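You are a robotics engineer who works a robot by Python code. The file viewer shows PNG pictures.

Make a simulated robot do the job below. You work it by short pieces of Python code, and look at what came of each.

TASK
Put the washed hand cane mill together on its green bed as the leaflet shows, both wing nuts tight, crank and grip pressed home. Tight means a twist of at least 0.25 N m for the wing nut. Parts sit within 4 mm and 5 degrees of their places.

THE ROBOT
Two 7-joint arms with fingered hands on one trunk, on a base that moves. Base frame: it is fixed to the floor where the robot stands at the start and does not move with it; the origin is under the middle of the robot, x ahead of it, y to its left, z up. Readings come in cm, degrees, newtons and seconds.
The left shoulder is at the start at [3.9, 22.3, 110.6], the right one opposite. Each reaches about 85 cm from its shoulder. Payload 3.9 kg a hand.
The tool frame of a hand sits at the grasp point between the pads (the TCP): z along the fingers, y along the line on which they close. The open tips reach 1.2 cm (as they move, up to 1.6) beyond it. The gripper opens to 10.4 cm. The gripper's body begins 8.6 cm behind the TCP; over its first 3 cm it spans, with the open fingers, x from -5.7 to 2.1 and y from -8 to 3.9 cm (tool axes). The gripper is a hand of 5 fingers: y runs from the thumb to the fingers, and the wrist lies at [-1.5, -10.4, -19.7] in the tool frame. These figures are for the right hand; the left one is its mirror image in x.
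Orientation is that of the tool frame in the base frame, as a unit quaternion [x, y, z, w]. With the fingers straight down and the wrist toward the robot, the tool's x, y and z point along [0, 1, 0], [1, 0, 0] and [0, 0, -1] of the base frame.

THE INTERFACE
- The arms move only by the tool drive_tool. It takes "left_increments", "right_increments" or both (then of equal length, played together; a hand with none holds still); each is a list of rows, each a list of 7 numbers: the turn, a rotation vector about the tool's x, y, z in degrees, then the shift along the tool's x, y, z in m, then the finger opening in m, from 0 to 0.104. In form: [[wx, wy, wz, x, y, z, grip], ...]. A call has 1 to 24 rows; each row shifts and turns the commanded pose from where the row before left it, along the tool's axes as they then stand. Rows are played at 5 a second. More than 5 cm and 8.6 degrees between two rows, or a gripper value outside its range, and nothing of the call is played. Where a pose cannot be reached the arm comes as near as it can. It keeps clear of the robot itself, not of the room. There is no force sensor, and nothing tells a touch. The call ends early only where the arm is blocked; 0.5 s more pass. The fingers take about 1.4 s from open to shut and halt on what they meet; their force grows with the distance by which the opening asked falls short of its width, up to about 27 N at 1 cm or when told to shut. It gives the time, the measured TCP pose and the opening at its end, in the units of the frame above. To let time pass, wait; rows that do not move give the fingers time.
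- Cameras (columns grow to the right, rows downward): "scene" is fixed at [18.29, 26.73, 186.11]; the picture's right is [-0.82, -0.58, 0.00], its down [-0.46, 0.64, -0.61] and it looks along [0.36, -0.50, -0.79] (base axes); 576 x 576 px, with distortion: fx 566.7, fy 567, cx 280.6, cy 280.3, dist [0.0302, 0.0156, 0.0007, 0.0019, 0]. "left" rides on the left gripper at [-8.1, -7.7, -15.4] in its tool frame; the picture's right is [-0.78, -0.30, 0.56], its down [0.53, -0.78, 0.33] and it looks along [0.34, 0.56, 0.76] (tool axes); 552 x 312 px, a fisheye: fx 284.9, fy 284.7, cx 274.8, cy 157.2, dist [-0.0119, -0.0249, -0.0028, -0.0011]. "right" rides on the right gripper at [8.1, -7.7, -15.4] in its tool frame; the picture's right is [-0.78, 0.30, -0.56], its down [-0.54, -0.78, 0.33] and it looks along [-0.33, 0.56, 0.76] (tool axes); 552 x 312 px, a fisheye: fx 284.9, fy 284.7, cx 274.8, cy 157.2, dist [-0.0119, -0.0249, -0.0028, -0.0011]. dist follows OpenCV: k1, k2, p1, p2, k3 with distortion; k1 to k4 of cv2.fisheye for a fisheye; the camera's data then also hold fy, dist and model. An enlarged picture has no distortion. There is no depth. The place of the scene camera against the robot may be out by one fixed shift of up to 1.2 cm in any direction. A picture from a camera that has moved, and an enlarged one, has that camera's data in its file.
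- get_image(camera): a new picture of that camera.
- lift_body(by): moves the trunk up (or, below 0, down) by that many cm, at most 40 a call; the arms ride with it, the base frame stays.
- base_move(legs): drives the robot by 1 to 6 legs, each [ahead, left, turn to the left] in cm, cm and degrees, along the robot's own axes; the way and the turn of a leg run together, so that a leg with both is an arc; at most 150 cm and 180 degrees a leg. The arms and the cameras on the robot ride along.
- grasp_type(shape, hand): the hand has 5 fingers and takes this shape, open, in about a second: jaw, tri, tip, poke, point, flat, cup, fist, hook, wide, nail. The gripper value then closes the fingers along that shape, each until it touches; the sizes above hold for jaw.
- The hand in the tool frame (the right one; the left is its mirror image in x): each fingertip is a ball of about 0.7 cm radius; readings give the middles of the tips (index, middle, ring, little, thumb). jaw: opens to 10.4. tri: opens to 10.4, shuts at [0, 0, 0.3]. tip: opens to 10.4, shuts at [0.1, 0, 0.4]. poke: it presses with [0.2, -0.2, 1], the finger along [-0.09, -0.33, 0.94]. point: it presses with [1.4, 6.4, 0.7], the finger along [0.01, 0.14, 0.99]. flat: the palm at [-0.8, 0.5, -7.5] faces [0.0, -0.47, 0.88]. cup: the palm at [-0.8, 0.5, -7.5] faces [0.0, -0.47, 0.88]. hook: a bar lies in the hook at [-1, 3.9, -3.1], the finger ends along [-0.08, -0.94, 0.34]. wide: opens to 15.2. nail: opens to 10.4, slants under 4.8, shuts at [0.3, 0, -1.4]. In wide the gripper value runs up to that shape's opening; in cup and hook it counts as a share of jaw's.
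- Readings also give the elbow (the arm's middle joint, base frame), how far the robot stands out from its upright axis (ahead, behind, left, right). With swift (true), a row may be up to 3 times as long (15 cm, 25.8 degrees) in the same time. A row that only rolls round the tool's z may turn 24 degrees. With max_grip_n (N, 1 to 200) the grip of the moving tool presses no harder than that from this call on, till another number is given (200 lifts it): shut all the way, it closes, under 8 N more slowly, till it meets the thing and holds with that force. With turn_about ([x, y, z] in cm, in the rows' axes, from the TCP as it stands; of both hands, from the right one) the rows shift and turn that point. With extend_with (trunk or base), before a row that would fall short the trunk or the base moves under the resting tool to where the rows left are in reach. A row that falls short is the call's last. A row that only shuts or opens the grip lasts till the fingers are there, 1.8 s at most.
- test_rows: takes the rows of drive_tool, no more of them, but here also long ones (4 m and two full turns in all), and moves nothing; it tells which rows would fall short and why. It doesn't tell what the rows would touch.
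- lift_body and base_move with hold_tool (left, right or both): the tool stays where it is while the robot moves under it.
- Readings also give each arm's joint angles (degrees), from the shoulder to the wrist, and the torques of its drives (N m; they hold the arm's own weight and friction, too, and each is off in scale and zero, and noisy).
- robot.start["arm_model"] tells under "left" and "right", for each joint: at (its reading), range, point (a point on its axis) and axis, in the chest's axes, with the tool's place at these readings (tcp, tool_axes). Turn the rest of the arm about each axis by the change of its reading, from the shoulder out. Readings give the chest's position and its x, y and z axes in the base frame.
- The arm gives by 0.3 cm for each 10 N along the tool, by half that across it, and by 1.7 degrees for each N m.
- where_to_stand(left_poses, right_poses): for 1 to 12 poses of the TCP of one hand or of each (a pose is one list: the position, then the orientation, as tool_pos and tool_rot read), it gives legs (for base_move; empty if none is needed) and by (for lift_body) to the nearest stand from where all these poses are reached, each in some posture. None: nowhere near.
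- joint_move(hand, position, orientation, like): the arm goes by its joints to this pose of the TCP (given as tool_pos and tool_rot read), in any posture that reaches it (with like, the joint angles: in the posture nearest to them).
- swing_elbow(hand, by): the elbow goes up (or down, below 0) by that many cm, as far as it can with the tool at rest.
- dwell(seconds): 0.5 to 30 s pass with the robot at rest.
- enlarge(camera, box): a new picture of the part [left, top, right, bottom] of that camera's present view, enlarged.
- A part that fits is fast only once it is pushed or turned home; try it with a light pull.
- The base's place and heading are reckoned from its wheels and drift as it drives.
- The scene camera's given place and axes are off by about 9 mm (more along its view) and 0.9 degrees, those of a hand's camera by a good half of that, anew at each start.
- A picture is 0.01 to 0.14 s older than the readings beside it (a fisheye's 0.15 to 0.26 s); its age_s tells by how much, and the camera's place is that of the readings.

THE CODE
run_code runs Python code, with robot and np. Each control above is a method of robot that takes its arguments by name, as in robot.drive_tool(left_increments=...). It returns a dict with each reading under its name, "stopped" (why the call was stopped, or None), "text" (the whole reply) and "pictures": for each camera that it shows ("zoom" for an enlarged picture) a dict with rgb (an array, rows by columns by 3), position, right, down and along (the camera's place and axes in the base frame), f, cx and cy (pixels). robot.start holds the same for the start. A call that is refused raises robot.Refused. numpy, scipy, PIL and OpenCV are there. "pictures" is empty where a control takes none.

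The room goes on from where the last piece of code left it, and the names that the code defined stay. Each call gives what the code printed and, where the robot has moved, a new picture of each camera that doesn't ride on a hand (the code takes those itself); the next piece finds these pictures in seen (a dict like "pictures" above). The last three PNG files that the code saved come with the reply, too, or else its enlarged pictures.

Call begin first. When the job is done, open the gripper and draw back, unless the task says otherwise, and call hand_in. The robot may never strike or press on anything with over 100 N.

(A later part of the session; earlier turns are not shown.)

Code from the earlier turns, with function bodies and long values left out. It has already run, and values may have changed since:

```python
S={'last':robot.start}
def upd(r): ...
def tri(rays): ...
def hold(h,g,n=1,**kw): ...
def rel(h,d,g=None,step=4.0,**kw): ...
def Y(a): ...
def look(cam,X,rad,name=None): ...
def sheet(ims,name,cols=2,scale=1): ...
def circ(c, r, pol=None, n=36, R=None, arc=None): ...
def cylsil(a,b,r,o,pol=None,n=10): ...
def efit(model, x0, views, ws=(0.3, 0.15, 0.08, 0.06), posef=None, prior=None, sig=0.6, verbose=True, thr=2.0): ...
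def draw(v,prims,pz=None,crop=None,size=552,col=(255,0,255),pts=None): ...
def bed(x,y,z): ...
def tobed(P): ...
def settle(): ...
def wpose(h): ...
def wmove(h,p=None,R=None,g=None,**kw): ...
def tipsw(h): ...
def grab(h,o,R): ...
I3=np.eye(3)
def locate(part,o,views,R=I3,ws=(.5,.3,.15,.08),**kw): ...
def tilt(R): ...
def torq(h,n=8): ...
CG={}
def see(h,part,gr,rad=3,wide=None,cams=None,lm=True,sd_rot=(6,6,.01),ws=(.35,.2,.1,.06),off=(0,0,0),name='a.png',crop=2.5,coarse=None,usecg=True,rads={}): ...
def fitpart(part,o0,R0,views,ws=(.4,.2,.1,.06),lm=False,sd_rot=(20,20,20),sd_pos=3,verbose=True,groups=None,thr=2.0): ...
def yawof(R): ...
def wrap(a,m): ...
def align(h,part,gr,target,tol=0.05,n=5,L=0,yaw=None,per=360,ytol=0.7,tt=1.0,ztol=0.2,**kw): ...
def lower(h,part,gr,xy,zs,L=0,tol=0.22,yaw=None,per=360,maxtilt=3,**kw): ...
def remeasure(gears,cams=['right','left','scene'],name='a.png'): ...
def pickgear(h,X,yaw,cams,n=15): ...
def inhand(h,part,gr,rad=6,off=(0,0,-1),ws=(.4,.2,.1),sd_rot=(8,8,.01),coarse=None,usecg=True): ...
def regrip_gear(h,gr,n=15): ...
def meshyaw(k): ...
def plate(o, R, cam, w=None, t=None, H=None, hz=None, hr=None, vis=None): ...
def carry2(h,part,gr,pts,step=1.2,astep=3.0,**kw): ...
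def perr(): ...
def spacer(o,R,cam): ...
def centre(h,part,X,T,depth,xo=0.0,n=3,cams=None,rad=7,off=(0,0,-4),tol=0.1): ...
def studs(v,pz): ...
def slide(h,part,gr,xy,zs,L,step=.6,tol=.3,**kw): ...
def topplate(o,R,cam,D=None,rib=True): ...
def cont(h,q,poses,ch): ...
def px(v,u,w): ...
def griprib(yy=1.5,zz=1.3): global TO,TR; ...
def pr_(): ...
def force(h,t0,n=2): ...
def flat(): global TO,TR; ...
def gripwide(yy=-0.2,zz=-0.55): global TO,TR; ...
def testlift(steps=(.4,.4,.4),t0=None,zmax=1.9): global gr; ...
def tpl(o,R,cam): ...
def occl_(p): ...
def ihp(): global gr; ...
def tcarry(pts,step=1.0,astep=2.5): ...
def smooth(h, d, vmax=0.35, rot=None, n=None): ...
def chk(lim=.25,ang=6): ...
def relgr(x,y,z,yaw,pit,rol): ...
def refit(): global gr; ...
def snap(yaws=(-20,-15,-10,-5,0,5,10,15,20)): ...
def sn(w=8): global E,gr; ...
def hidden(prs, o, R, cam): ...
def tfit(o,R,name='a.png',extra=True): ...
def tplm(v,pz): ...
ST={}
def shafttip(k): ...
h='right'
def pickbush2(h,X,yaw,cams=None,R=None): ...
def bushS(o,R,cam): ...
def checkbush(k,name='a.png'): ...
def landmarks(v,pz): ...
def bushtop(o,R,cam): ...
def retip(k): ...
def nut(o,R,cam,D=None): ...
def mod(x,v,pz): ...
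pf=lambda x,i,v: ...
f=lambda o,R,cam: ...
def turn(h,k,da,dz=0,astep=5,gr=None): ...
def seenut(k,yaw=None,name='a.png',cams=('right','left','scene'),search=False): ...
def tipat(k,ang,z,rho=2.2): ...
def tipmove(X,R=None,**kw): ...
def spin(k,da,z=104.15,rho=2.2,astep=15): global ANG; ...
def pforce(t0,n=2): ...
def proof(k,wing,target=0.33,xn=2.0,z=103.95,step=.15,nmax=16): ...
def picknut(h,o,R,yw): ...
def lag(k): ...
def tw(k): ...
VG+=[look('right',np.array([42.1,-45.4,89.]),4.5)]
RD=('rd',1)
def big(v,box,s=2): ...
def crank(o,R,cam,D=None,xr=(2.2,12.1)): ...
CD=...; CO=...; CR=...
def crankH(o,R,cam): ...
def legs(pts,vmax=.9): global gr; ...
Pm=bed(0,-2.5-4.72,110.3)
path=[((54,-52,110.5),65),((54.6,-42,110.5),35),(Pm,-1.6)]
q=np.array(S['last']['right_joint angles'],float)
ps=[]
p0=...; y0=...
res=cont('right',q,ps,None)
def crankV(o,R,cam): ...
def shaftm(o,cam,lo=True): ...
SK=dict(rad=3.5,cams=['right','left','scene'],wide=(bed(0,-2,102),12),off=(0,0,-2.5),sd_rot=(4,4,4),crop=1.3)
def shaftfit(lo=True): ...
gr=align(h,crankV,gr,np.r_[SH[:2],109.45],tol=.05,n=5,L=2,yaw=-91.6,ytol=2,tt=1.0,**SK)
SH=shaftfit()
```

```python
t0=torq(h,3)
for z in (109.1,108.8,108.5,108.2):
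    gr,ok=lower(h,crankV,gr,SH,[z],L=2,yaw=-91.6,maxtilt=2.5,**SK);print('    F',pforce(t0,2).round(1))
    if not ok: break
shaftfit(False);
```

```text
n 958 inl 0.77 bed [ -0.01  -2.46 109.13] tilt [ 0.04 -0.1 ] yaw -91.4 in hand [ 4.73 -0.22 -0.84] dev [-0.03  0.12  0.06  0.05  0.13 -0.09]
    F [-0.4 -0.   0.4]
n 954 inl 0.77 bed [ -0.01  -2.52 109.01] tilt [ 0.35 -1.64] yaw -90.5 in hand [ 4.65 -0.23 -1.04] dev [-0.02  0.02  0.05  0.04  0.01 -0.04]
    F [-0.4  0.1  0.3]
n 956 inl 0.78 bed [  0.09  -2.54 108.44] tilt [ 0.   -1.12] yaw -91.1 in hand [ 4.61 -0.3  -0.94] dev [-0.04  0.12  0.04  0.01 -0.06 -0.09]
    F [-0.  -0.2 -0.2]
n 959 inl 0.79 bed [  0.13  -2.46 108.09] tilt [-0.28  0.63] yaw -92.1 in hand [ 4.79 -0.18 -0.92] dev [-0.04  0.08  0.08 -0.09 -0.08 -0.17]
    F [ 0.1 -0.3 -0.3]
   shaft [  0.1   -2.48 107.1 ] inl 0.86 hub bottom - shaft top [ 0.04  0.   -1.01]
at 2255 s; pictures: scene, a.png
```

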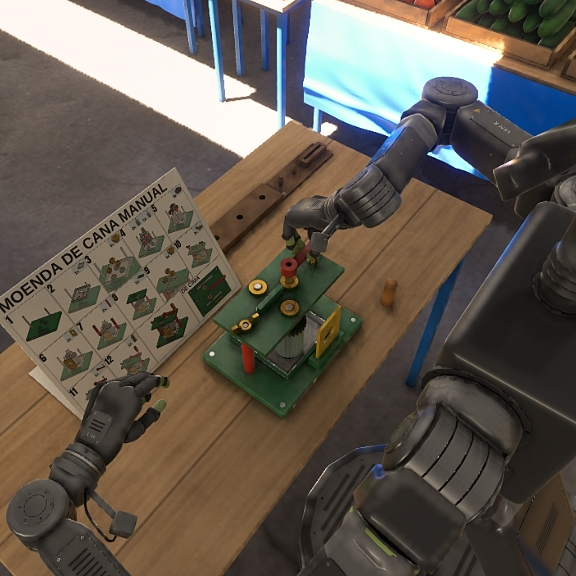

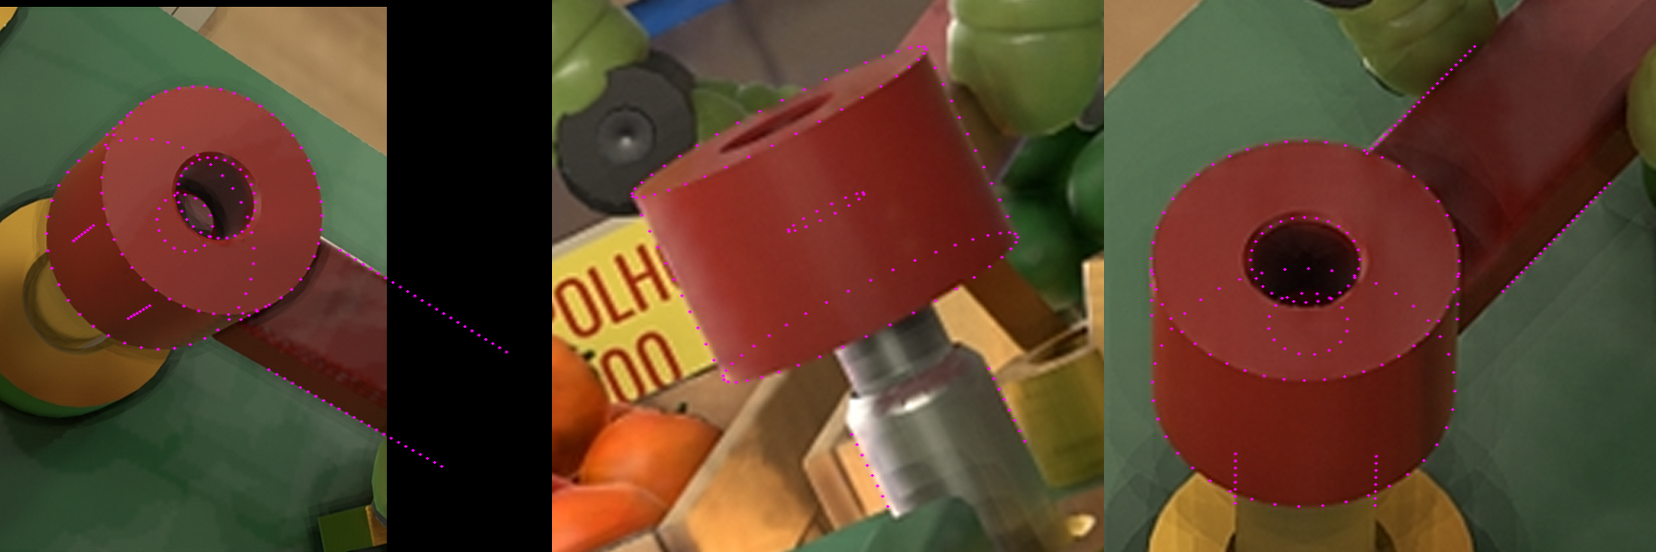

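```python
SH=np.r_[bed(.08,-2.48,0)[:2],107.1]
for z in (107.85,107.6,107.4,107.2):
    gr,ok=lower(h,crankV,gr,SH,[z],L=2,yaw=-91.6,maxtilt=2.5,**SK);F=pforce(t0,2);print('    F',F.round(1),S['last']['right_grip_width'])
    if not ok or F[2]<-2.5: break
```

```text
n 960 inl 0.81 bed [  0.15  -2.47 107.86] tilt [0.04 0.45] yaw -91.6 in hand [ 4.66 -0.13 -0.9 ] dev [-0.04  0.07 -0.05 -0.06 -0.08 -0.05]
    F [-0.7 -0.2  0.6] 1.52
n 959 inl 0.79 bed [  0.07  -2.54 107.63] tilt [0.03 0.07] yaw -91.7 in hand [ 4.64 -0.19 -0.88] dev [-0.05  0.07  0.07 -0.08 -0.04 -0.07]
    F [-0.7 -0.5  0.5] 1.52
n 962 inl 0.80 bed [  0.07  -2.48 107.37] tilt [0.05 0.51] yaw -91.7 in hand [ 4.62 -0.13 -0.77] dev [-0.    0.07  0.02 -0.06 -0.04 -0.07]
    F [-0.6 -0.   0.2] 1.52
n 963 inl 0.80 bed [  0.07  -2.5  107.38] tilt [ 0.03 -1.78] yaw -91.5 in hand [ 4.68 -0.08 -1.17] dev [-0.12 -0.   -0.04 -0.05 -0.01 -0.11]
    F [-1.7  0.3  0.2] 1.54
at 2264 s; pictures: scene, a.png
```

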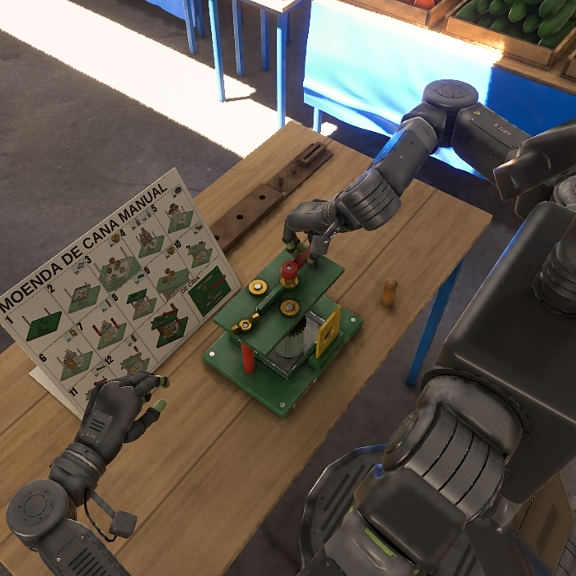

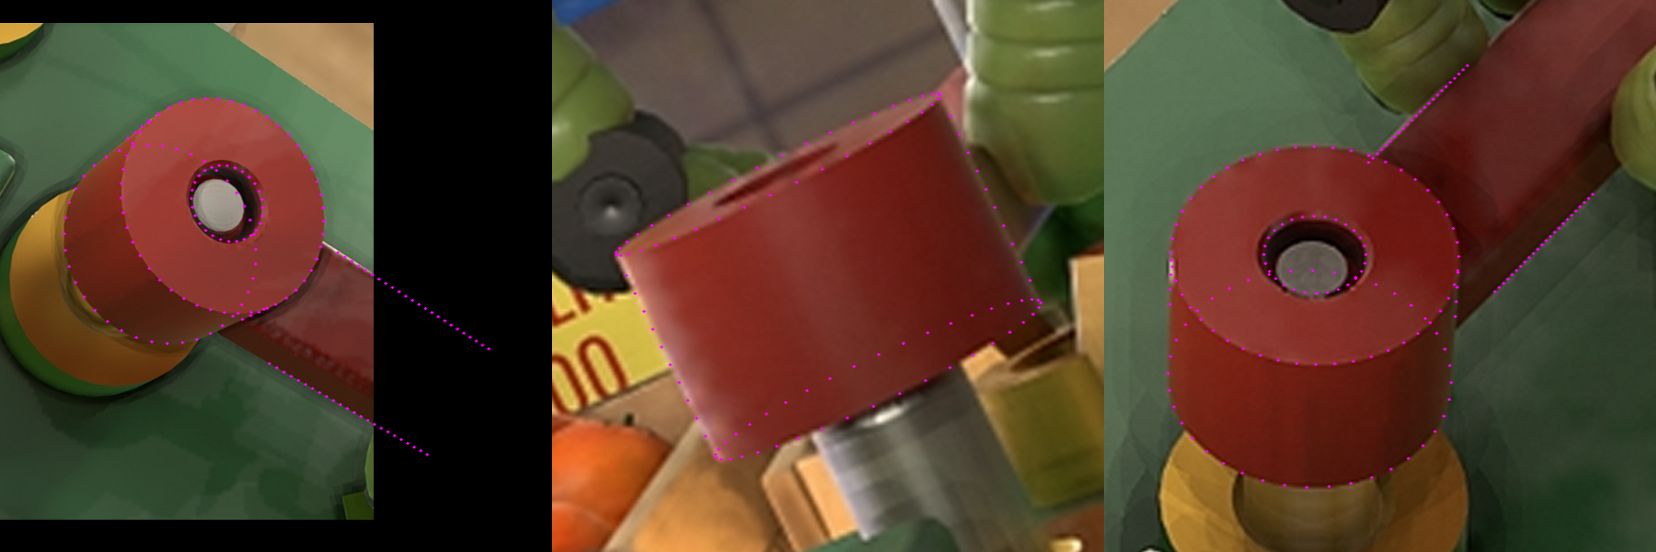

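```python
rel(h,[0,0,.15],step=.15)
hold(h,0.03,4);rel(h,[0,0,3.5],step=1.0)
def seecrank(name='a.png',cams=('right','left','scene'),full=True):
    global CO,CR
    settle();a=[look(c,CO+[0,0,-1],3.5) for c in cams];ws=[look(c,bed(0,-2,102),12) for c in cams if c!='scene']
    for w in ws: w.lmonly=True
    for c in cams:
        if c=='scene': continue
        vv=[v for v in a+ws if v.cam==c]
        d=efit(lambda x,v,pz:landmarks(v,pz),np.zeros(6),vv,(.35,.2,.1),lambda x,i,v:v.pose(x),lambda x:x/np.array([.12,.12,.12,.1,.1,.1]),verbose=False)
        for v in vv: v.d=d.copy()
    CO,CR=fitpart(crankV,CO,CR,a+ws,ws=(.35,.2,.1,.06),lm=True,sd_rot=(3,3,5),verbose=False);inl=efit.inl
    vs=[v for v in a if v.cam!='left']
    x=efit(lambda x,v,pz:[circ(CO+CR@[0,0,x[0]],.39,('L',1),24,CR)],np.array([107.1-CO[2]]),vs,(.15,.08),verbose=False)
    print('crank inl %.2f'%inl,'bed',tobed(CO)[0],'tilt',tilt(CR),'yaw %.1f'%yawof(CR),'shaft tip rel hub top %.2f (inl %.2f)'%(x[0],efit.inl))
    sheet([draw(v,crankV(CO,CR,v.pose()[0])+[circ(CO+CR@[0,0,x[0]],.39,None,24,CR)],crop=1.3) for v in a],name,3);seecrank.views=a
CO,CR=see.pose;seecrank()
```

```text
crank inl 0.79 bed [  0.07  -2.55 107.42] tilt [-0.23 -3.42] yaw -92.5 shaft tip rel hub top -0.28 (inl 0.52)
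at 2268 s; pictures: scene, a.png
```

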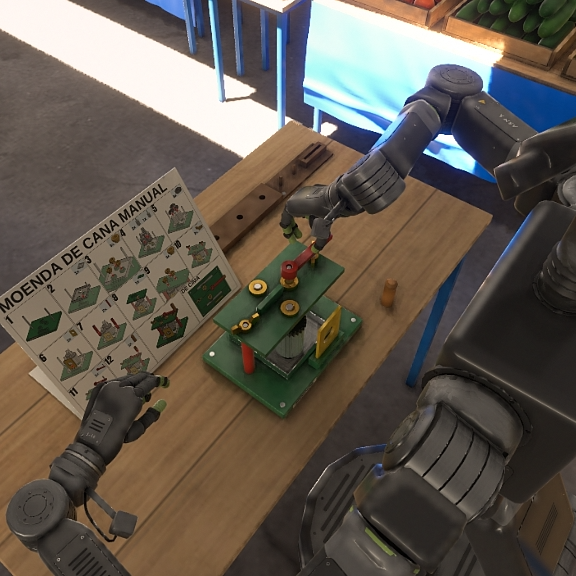

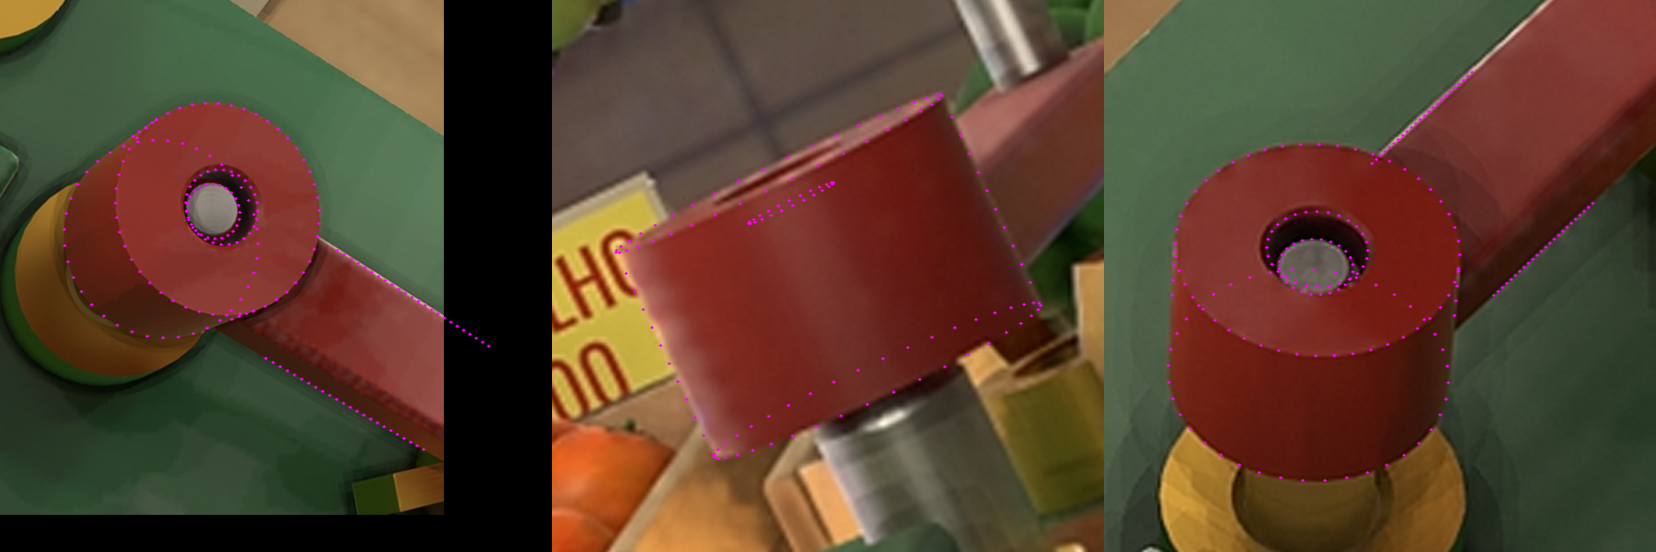

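```python
rel(h,[0,1.5,4],step=1.5)
wmove(h,np.r_[CO[:2],114],Y(30),step=2);wmove(h,np.r_[CO[:2],111],Y(88.4),step=2)
hold(h,0.0035,4,max_grip_n=200);settle();print(S['last']['right_fingertips'])
wmove(h,CO+[0,0,1.6],Y(88.4),step=.6);seecrank()
print(tipsw(h)-CO)
```

```text
[[0.93, 0.87, 0.4], [-0.91, 0.99, 0.33], [-2.56, -0.77, -5.53], [-3.61, -0.74, -6.19], [-0.02, -0.91, 0.31]]
crank inl 0.72 bed [  0.05  -2.54 107.42] tilt [-0.06 -3.03] yaw -92.6 shaft tip rel hub top -0.41 (inl 0.32)
[[-1.    1.07  1.26]
 [ 0.84  1.15  1.32]
 [ 2.48 -0.64  7.17]
 [ 3.54 -0.64  7.83]
 [-0.09 -0.73  1.35]]
at 2278 s; pictures: scene, a.png
```

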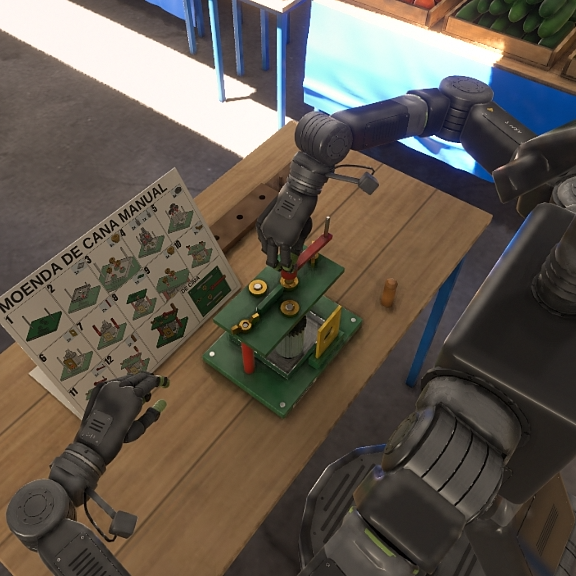

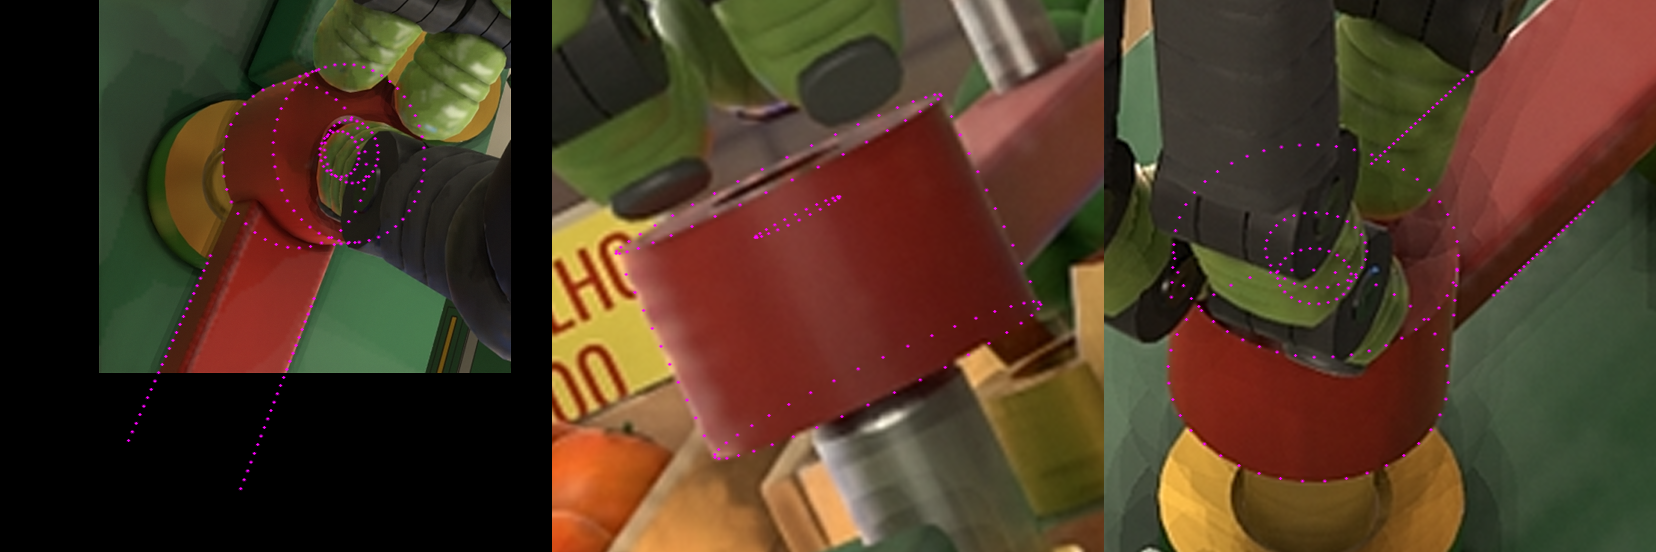

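```python
hold(h,0.0,3,max_grip_n=8);rel(h,[.06,-.33,0],step=.2);settle();print(tipsw(h)[[0,1,4]]-CO)
def hubz():
    v=look('left',CO+[0,0,-1],3.5);v.d=seecrank.views[1].d.copy()
    x=efit(lambda x,vv,pz:crankV(CO+[x[1],0,x[0]],CR,pz[0])[1:],np.zeros(2),[v],(.3,.15,.08),verbose=False);hubz.v=v;return CO[2]+x[0]
t0=torq(h,4);print(hubz())
for i in range(14):
    rel(h,[0,0,-.15],step=.15);F=pforce(t0,2);tp=tipsw(h)[[0,1,4]]-CO
    print(i,'F',F.round(1),'hub %.2f'%hubz(),'tcp',wpose(h)[0]-CO,tp.round(1).tolist())
    if F[2]<-20: break
sheet([draw(hubz.v,[]),draw(look('right',CO,3.5),[]),draw(look('scene',CO,3.5),[])],'a.png',3)
```

```text
[[-0.83  0.29  1.17]
 [ 0.92  0.15  1.17]
 [ 0.09 -0.44  1.24]]
107.4246863704687
0 F [ 0.1  0.1 -0.4] hub 107.43 tcp [ 0.02 -0.17  1.28] [[-0.9, 0.2, 0.9], [0.9, 0.1, 0.9], [0.1, -0.5, 1.0]]
1 F [ 0.1  0.1 -1.5] hub 107.43 tcp [-0.07 -0.21  1.23] [[-1.0, 0.2, 0.9], [0.8, 0.0, 0.9], [-0.0, -0.6, 0.9]]
2 F [ 0.2  0.3 -2.8] hub 107.41 tcp [ 0.11 -0.01  1.17] [[-0.8, 0.4, 0.8], [1.0, 0.2, 0.8], [0.1, -0.4, 0.9]]
3 F [ 0.3  0.  -5.6] hub 107.36 tcp [-0.04 -0.07  1.21] [[-0.9, 0.2, 0.8], [0.8, 0.2, 0.7], [-0.0, -0.4, 0.9]]
4 F [-0.6 -0.5 -8.3] hub 107.34 tcp [-0.05 -0.09  1.2 ] [[-0.9, 0.2, 0.8], [0.8, 0.2, 0.7], [-0.1, -0.5, 0.9]]
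5 F [ -0.7  -0.5 -10.6] hub 107.35 tcp [-0.06 -0.11  1.2 ] [[-1.0, 0.2, 0.8], [0.8, 0.2, 0.7], [-0.1, -0.5, 0.9]]
6 F [ -0.1   0.4 -12.6] hub 107.35 tcp [-0.04 -0.08  1.2 ] [[-0.9, 0.2, 0.8], [0.8, 0.2, 0.7], [-0.1, -0.5, 0.9]]
7 F [ -0.4  -0.7 -16.4] hub 107.34 tcp [-0.04 -0.12  1.19] [[-0.9, 0.2, 0.8], [0.8, 0.2, 0.7], [-0.1, -0.5, 0.9]]
8 F [ -1.2   0.2 -20.3] hub 107.34 tcp [-0.07 -0.11  1.19] [[-1.0, 0.2, 0.8], [0.8, 0.2, 0.7], [-0.1, -0.5, 0.9]]
at 2296 s; pictures: scene, a.png
```

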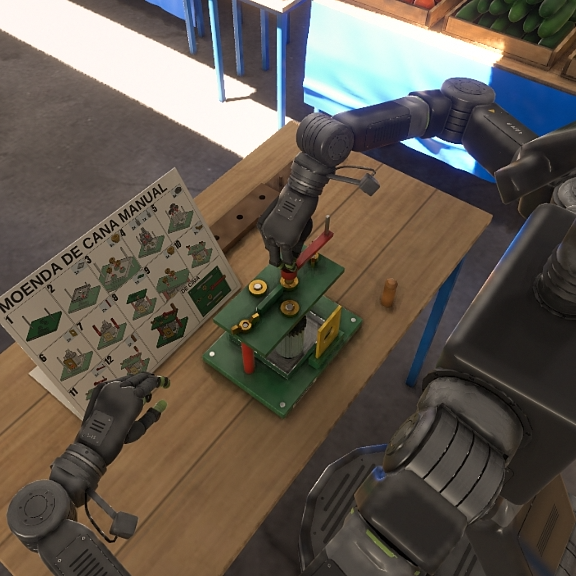

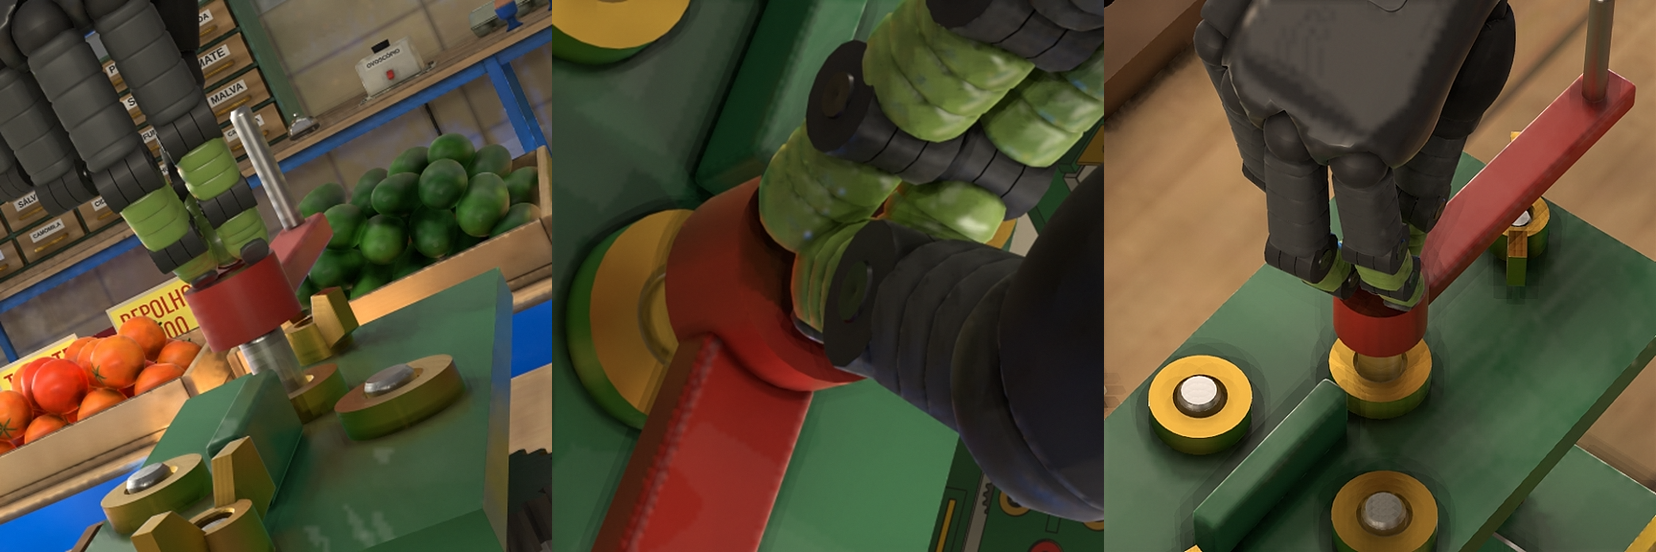

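```python
for i in range(6):
    rel(h,[0,0,-.15],step=.15);F=pforce(t0,2);tp=tipsw(h)[[0,1,4]]-CO
    print(i,'F',F.round(1),'hub %.2f'%hubz(),'tcp',wpose(h)[0]-CO,tp.round(1).tolist())
    if F[2]<-31: break
rel(h,[0,0,2.5],step=.5);rel(h,[0,0,4],step=1.5);seecrank()
```

```text
0 F [ -0.7  -0.2 -22.7] hub 107.31 tcp [-0.06 -0.12  1.19] [[-1.0, 0.2, 0.8], [0.8, 0.2, 0.7], [-0.1, -0.4, 1.0]]
1 F [ -0.1   2.4 -26.8] hub 107.30 tcp [-0.06 -0.07  1.19] [[-1.0, 0.2, 0.8], [0.8, 0.3, 0.7], [-0.1, -0.5, 1.0]]
2 F [ -0.7   1.8 -28.9] hub 107.30 tcp [-0.06 -0.09  1.19] [[-1.0, 0.2, 0.8], [0.8, 0.2, 0.7], [-0.1, -0.4, 1.0]]
3 F [ -1.    2.2 -32.3] hub 107.54 tcp [-0.07 -0.07  1.18] [[-1.0, 0.2, 0.8], [0.8, 0.2, 0.7], [-0.1, -0.3, 1.0]]
crank inl 0.77 bed [  0.06  -2.46 107.41] tilt [-0.03  0.2 ] yaw -93.2 shaft tip rel hub top -0.24 (inl 0.58)
at 2305 s; pictures: scene, a.png
```

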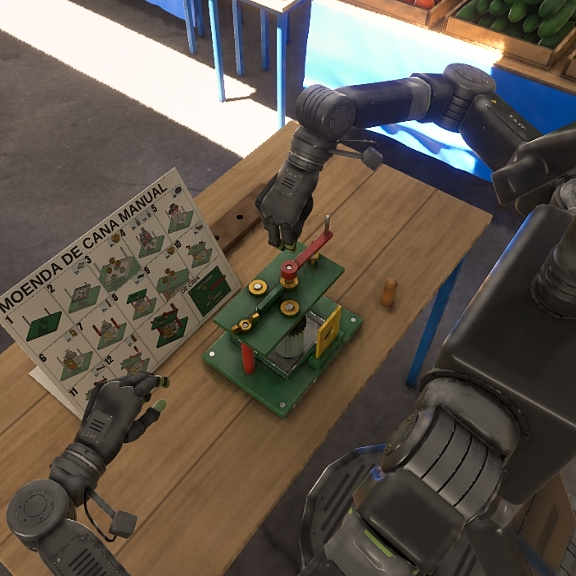

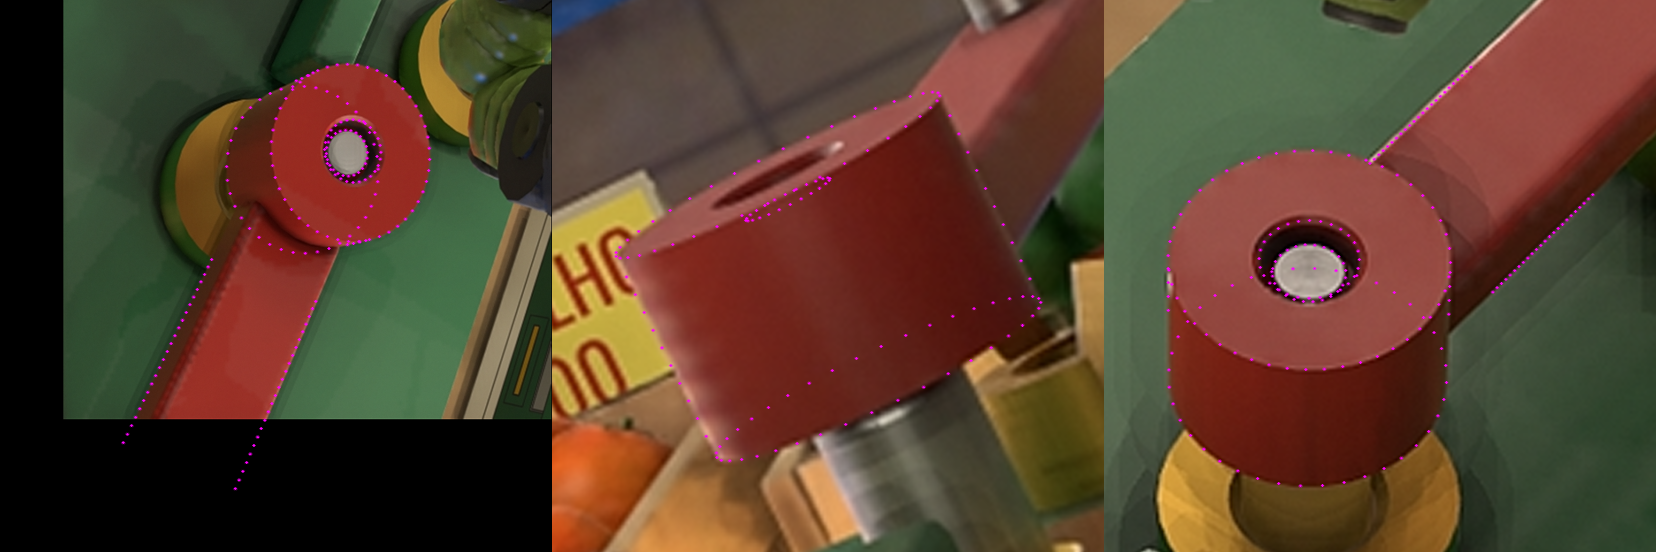

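```python
GD=dict(r=1.3,rt=.8,hc=.6,H=6.4)
def grip(o,R,cam,D=None):
    D=D or GD;z=R[:,2];c=R.T@(cam-o);pr=[]
    if c[2]>.25*np.hypot(*c[:2]):
        pr=[circ(o,D['rt'],None,28,R),circ(o-z*D['hc'],D['r'],None,40,R,arc='near' if c[2]<1.2*np.hypot(*c[:2]) else None)]
    pr+=cylsil(o-z*(D['hc']+.1),o-z*(D['H']-.3),D['r'],cam,None,24)
    q=circ(o-z*D['H'],D['r'],None,40,R);q['N']=np.tile(-z,(40,1));l=(q['P']-o)@R;q['mask']=l[:,:2]@c[:2]/np.hypot(*c[:2])>.4
    if c[2]>-D['H']: pr.append(q)
    return pr
for v in VG: v.d=np.zeros(6)
GV=VG[:3];print(tri([VG[0].ray((1453-1104,192)),VG[1].ray((293*576/552,215*576/552)),VG[2].ray((910-552,180))]))
GO=tri([VG[0].ray((1453-1104,192)),VG[1].ray((293*576/552,215*576/552)),VG[2].ray((910-552,180))])[0]
for it in range(2):
    GO,_=locate(grip,GO,GV,ws=(.3,.15,.08))
    keys=list(GD);x0=np.r_[GO,[GD[k] for k in keys]]
    x=efit(lambda x,v,pz:grip(x[:3],I3,pz[0],dict(zip(keys,x[3:]))),x0,GV,(.3,.15,.08),prior=lambda x:(x-x0)/.3)
    GO=x[:3];GD=dict(zip(keys,x[3:]));print(GO,{k:round(float(u),2) for k,u in GD.items()})
sheet([draw(v,grip(GO,I3,v.pose()[0]),crop=1.3) for v in GV],'a.png',3)
```

```text
(array([ 42.1 , -45.02,  93.28]), [0.09558725946670525, 0.15901618188415675, 0.08652162839356675])
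fit n 338 inl 0.79 med px 0.29
 part [ 42.03 -45.02  93.19] ypr [ 0.  0. -0.] sd [0.05 0.06 0.07 0.01 0.01 0.01]
fit n 376 inl 0.80 med px 0.35
[ 42.03 -45.02  93.18] {'r': 1.3, 'rt': 0.79, 'hc': 0.58, 'H': 7.04}
fit n 376 inl 0.82 med px 0.36
 part [ 42.02 -45.01  93.21] ypr [0. 0. 0.] sd [0.05 0.06 0.07 0.01 0.01 0.01]
fit n 375 inl 0.83 med px 0.34
[ 42.02 -45.02  93.21] {'r': 1.3, 'rt': 0.79, 'hc': 0.58, 'H': 7.16}
at 2305 s; pictures: a.png
```

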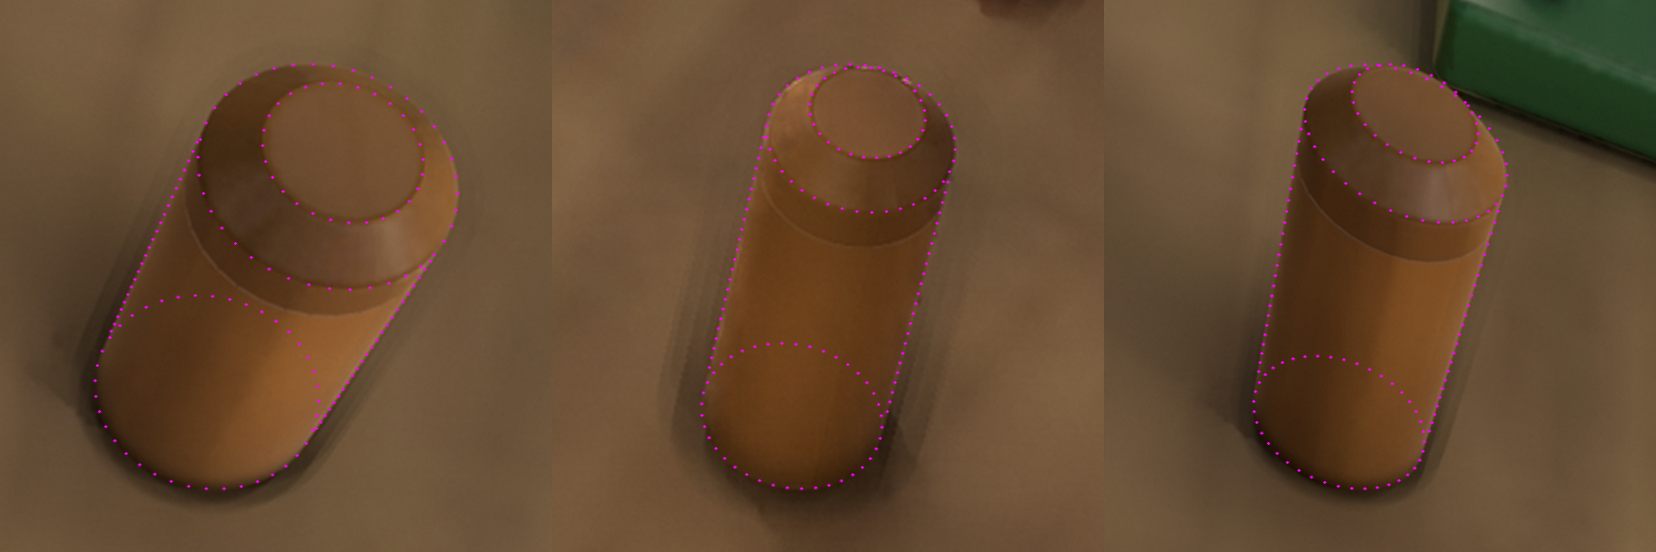

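```python
GD['H']=7.05
PIN=CO+CR@[11.16,0,3.93];print(PIN)
q=np.array(S['last']['right_joint angles'],float)
for yaw in (60,80,100):
    ps=[(np.array([54,-28,119.]),Y(88)),(np.array([48,-38,119.]),Y(yaw)),(np.r_[GO[:2],112],Y(yaw)),(np.r_[GO[:2],100],Y(yaw)),(GO-[0,0,1.5],Y(yaw)),(np.r_[GO[:2],100],Y(yaw)),(np.array([46,-47,110.]),Y(yaw)),(np.array([50,-44,118.]),Y(yaw)),(PIN+[0,0,6.5],Y(yaw)),(PIN+[0,0,0.5],Y(yaw))]
    print(yaw,[(round(e,2),int(m)) for qq,e,m in cont('right',q,ps,None)],cont('right',q,ps,None)[-2][0].round(0))
print(wpose(h)[0])
```

```text
[ 54.16 -37.31 111.37]
60 [(np.float64(0.0), 36), (np.float64(0.0), 12), (np.float64(0.2), 1), (np.float64(0.04), 1), (np.float64(0.0), 7), (np.float64(0.04), 1), (np.float64(0.0), 8), (np.float64(0.0), 17), (np.float64(0.0), 24), (np.float64(0.0), 20)] [ 95.  58. -73. 120. 100. -70.   5.]
80 [(np.float64(0.0), 36), (np.float64(0.0), 19), (np.float64(0.0), 7), (np.float64(0.0), 7), (np.float64(0.0), 14), (np.float64(0.0), 7), (np.float64(0.0), 15), (np.float64(0.0), 25), (np.float64(0.0), 31), (np.float64(0.0), 28)] [ 93.  55. -72. 112. 113. -74. -21.]
100 [(np.float64(0.0), 36), (np.float64(0.0), 27), (np.float64(0.0), 13), (np.float64(0.0), 14), (np.float64(0.0), 20), (np.float64(0.0), 14), (np.float64(0.0), 22), (np.float64(0.0), 28), (np.float64(0.0), 32), (np.float64(0.0), 36)] [ 90.  50. -69. 104. 121. -83. -42.]
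[ 54.83 -26.41 113.59]
at 2305 s; pictures: none, as the robot has not moved
```

```python
CG.pop(h,None)
wmove(h,[53,-27,117],Y(95),0.055,step=2)
wmove(h,[45,-40,116],Y(100),step=3)
wmove(h,np.r_[GO[:2],108],Y(100),step=3)
wmove(h,GO+[0,0,2.2],Y(100),step=2.5);settle()
def gripH(o,R,cam): return grip(o,R,cam)
GK=dict(rad=5,off=(0,0,-3),sd_rot=(.5,.5,.01),ws=(.4,.2,.1),usecg=False)
gr,oi,inl=inhand(h,grip,grab(h,GO,I3),**GK)
o,R=inhand.pose
sheet([draw(inhand.v,grip(o,R,inhand.v.pose()[0])),draw(look('scene',GO,5),[])],'a.png',3)
```

```text
t 2312.8 w 5.49 inl 0.73 in hand [-0.22 -0.14  2.27] axis [0.03 0.49]
at 2313 s; pictures: scene, a.png
```

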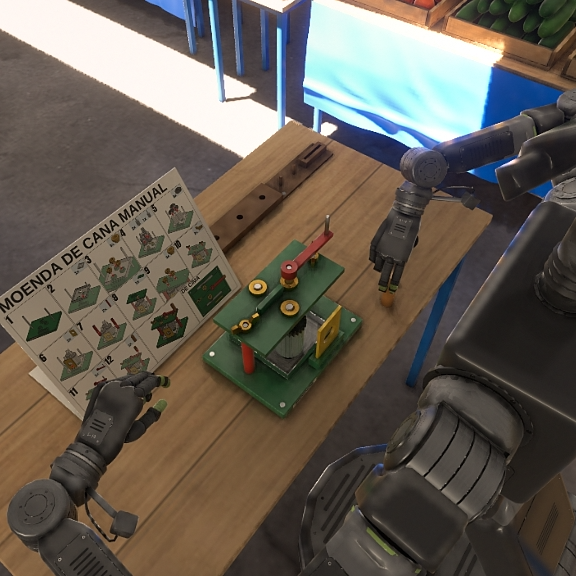

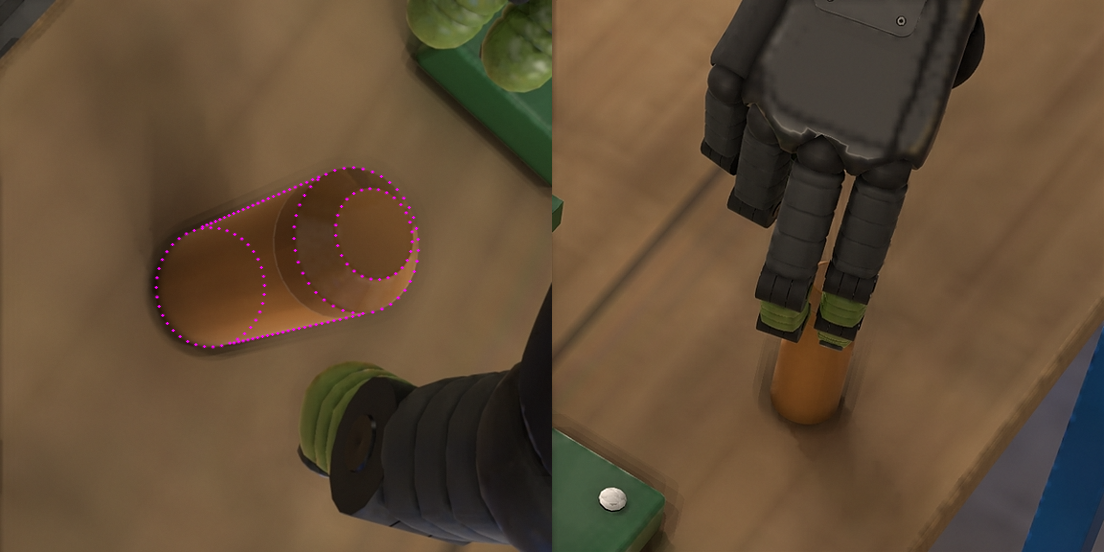

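```python
for i in range(3):
    p,T=wpose(h);e=oi-[0,0.05,-1.5]
    if i and np.abs(e[:2]).max()<.1: break
    rel(h,T@e*(1 if i==0 else .7),step=.7);gr,oi,inl=inhand(h,grip,grab(h,o,I3),**GK);o,R=inhand.pose
hold(h,0.034,3,max_grip_n=12);print(S['last']['right_grip_width'],S['last']['right_fingertips'])
hold(h,0.026,3);print(S['last']['right_grip_width'],S['last']['right_fingertips'])
hold(h,0.021,3);print(S['last']['right_grip_width'],S['last']['right_fingertips'])
hold(h,0.016,3);upd(robot.dwell(seconds=1.0));print(S['last']['right_grip_width'],S['last']['right_fingertips'])
GK=dict(rad=5,off=(0,0,-3),sd_rot=(5,5,.01),ws=(.4,.2,.1))
gr,oi,inl=inhand(h,grip,gr,**GK)
smooth(h,[0,0,.8],vmax=.25);gr,oi,inl=inhand(h,grip,gr,**GK)
upd(robot.dwell(seconds=4.0));gr,oi,inl=inhand(h,grip,gr,**GK);o,R=inhand.pose
sheet([draw(inhand.v,grip(o,R,inhand.v.pose()[0])),draw(look('scene',GO,5),[])],'a.png',3)
```

```text
t 2314.9 w 5.49 inl 0.72 in hand [ 0.07  0.1  -1.63] axis [-0.41  0.82]
3.33 [[0.87, 2.38, 0.43], [-0.81, 2.44, 0.45], [-2.56, -0.63, -5.6], [-3.65, -0.81, -6.2], [-0.04, -2.38, 0.36]]
2.46 [[0.92, 2.03, 0.39], [-0.96, 1.93, 0.48], [-2.56, -0.69, -5.61], [-3.65, -0.81, -6.2], [-0.01, -2.02, 0.29]]
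2.06 [[0.92, 1.76, 0.45], [-0.91, 1.85, 0.47], [-2.56, -0.69, -5.61], [-3.71, -0.77, -6.21], [0.02, -1.77, 0.36]]
1.88 [[0.91, 1.61, 0.45], [-0.9, 1.55, 0.39], [-2.53, -0.38, -6.58], [-3.75, -0.47, -7.04], [-0.07, -1.68, 0.21]]
  t 2321.7 w 1.89 inl 0.68 in hand [ 0.03  0.05 -1.8 ] axis [-0.38  0.99]
  t 2324.2 w 1.78 inl 0.78 in hand [ 0.08  0.07 -1.78] axis [0.9  1.63]
  t 2328.8 w 1.92 inl 0.80 in hand [ 0.07  0.01 -1.78] axis [1.54 0.41]
at 2329 s; pictures: scene, a.png
```

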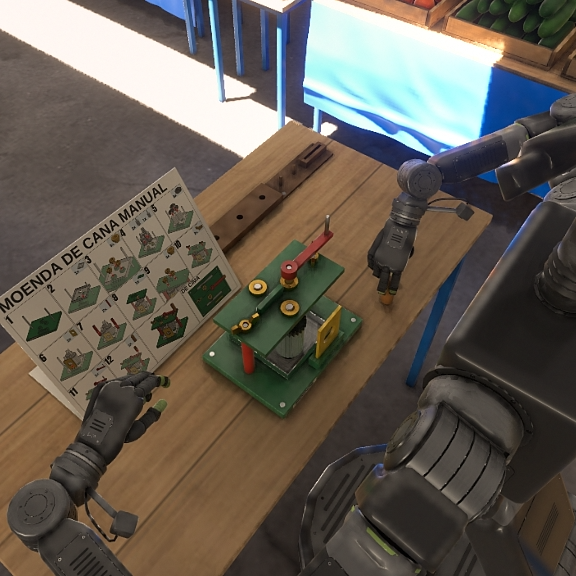

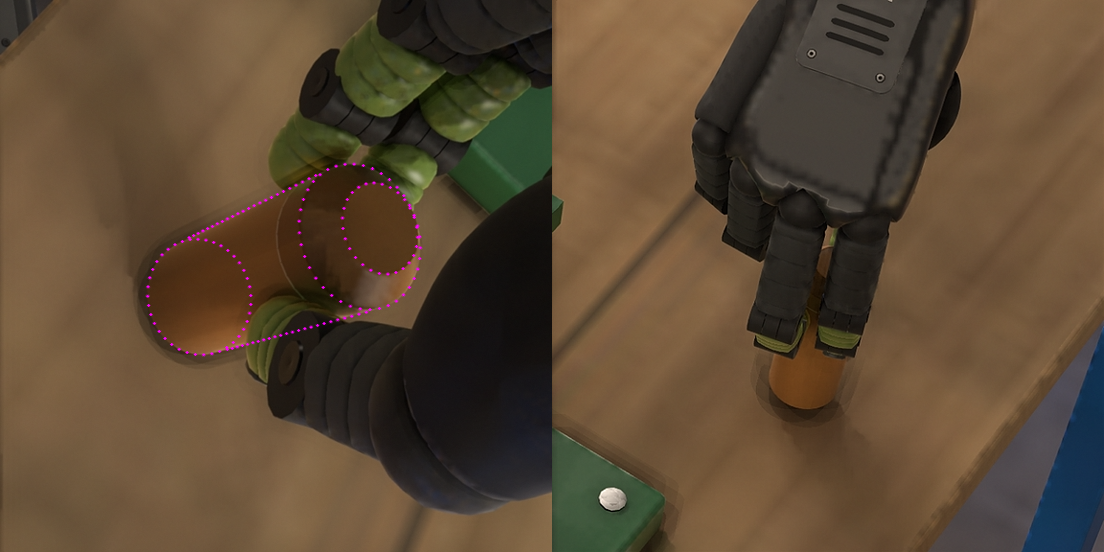

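```python
_,o0,_=inhand(h,grip,gr,**GK)
for P in [np.r_[GO[:2],100],np.array([44,-45,112.]),np.array([48,-42,118.2]),np.r_[PIN[:2],118.2]]:
    smooth(h,P-wpose(h)[0],vmax=1.1);gr,oi,inl=inhand(h,grip,gr,**GK)
    if S['last'][h+'_grip_width']<1.6 or np.linalg.norm(oi-o0)>.4 or inl<.3: raise RuntimeError('slip')
o,R=inhand.pose
sheet([draw(inhand.v,grip(o,R,inhand.v.pose()[0])),draw(look('left',PIN+[0,0,1],6),[]),draw(look('scene',PIN,5),[])],'a.png',3)
```

```text
t 2329.4 w 1.96 inl 0.77 in hand [ 0.02  0.06 -1.85] axis [-0.08  1.  ]
  t 2333.0 w 1.96 inl 0.76 in hand [-0.04  0.13 -1.78] axis [-0.33  1.48]
  t 2338.1 w 1.98 inl 0.78 in hand [-0.07  0.13 -1.6 ] axis [-1.8   2.93]
  t 2342.5 w 1.99 inl 0.75 in hand [-0.09  0.12 -1.58] axis [-1.39  2.88]
  t 2347.1 w 1.73 inl 0.72 in hand [ 0.05  0.04 -1.5 ] axis [1.14 0.85]
at 2347 s; pictures: scene, a.png
```

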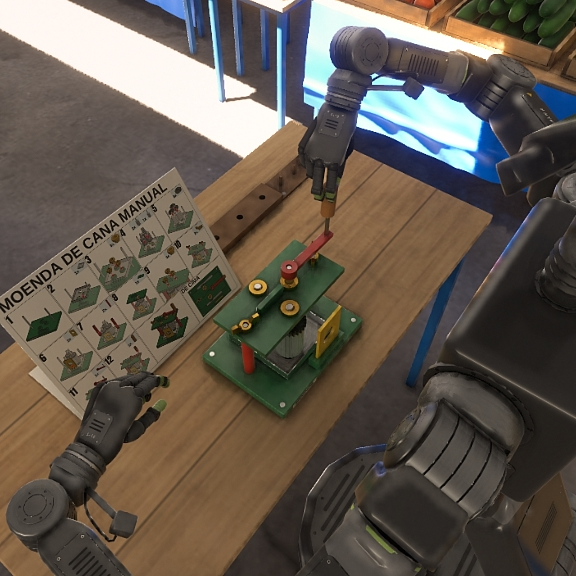

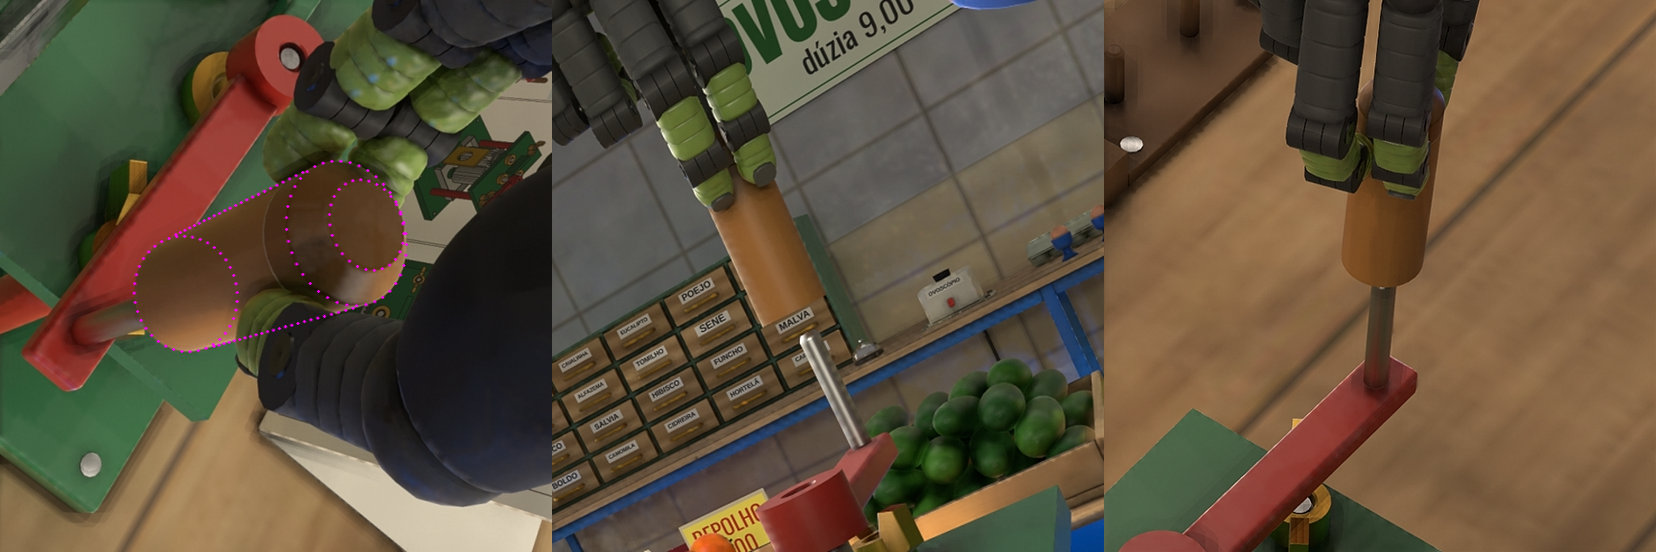

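```python
def gripV(o,R,cam):
    c=R.T@(cam-o);z=R[:,2];D=GD
    if np.linalg.norm(c)<30: return grip(o,R,cam)
    pr=cylsil(o-z*3.3,o-z*(D['H']-.2),D['r'],cam,None,20)
    q=circ(o-z*D['H'],D['r'],None,40,R);q['N']=np.tile(-z,(40,1));l=(q['P']-o)@R;q['mask']=(l[:,:2]@c[:2]/np.hypot(*c[:2]))*(1 if c[2]>-D['H'] else -1)>.4
    return pr+[q]
def pinm(s,cam,top=3.0):
    side=(cam[2]-s[2])<.25*np.hypot(*(cam-s)[:2])
    pr=cylsil(s-[0,0,.3 if side else top],s-[0,0,4.6],.4,cam,None,14)
    return pr
GS=dict(rad=5,cams=['right','left','scene'],wide=(bed(0,-4,102),12),off=(0,0,-5.5),sd_rot=(4,4,.01),crop=1.3)
def pinfit():
    vs=see.views[:3];s0=PIN
    x=efit(lambda x,v,pz:pinm(s0+np.r_[x,0],pz[0]),np.zeros(2),vs,(.25,.12,.06),verbose=False);s=s0+np.r_[x,0]
    o,R=see.pose;e=o-GD['H']*R[:,2]-s
    print('   pin',s,'inl %.2f'%efit.inl,'grip bottom - pin top',e)
    sheet([draw(v,gripV(o,R,v.pose()[0])+pinm(s,v.pose()[0])+[circ(s,.27,None,12)],crop=1.2) for v in vs],'a.png',3);return s
gr=see(h,gripV,gr,**GS);PIN=pinfit()
```

```text
n 672 inl 0.75 bed [ -0.22 -13.33 119.44] tilt [0.32 1.7 ] yaw 0.1 in hand [-0.1   0.35 -1.36] dev [-0.15 -0.13  0.14  0.01 -0.06 -0.03]
   pin [ 54.22 -37.32 111.37] inl 0.87 grip bottom - pin top [-0.06  0.08  1.02]
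at 2348 s; pictures: scene, a.png
```

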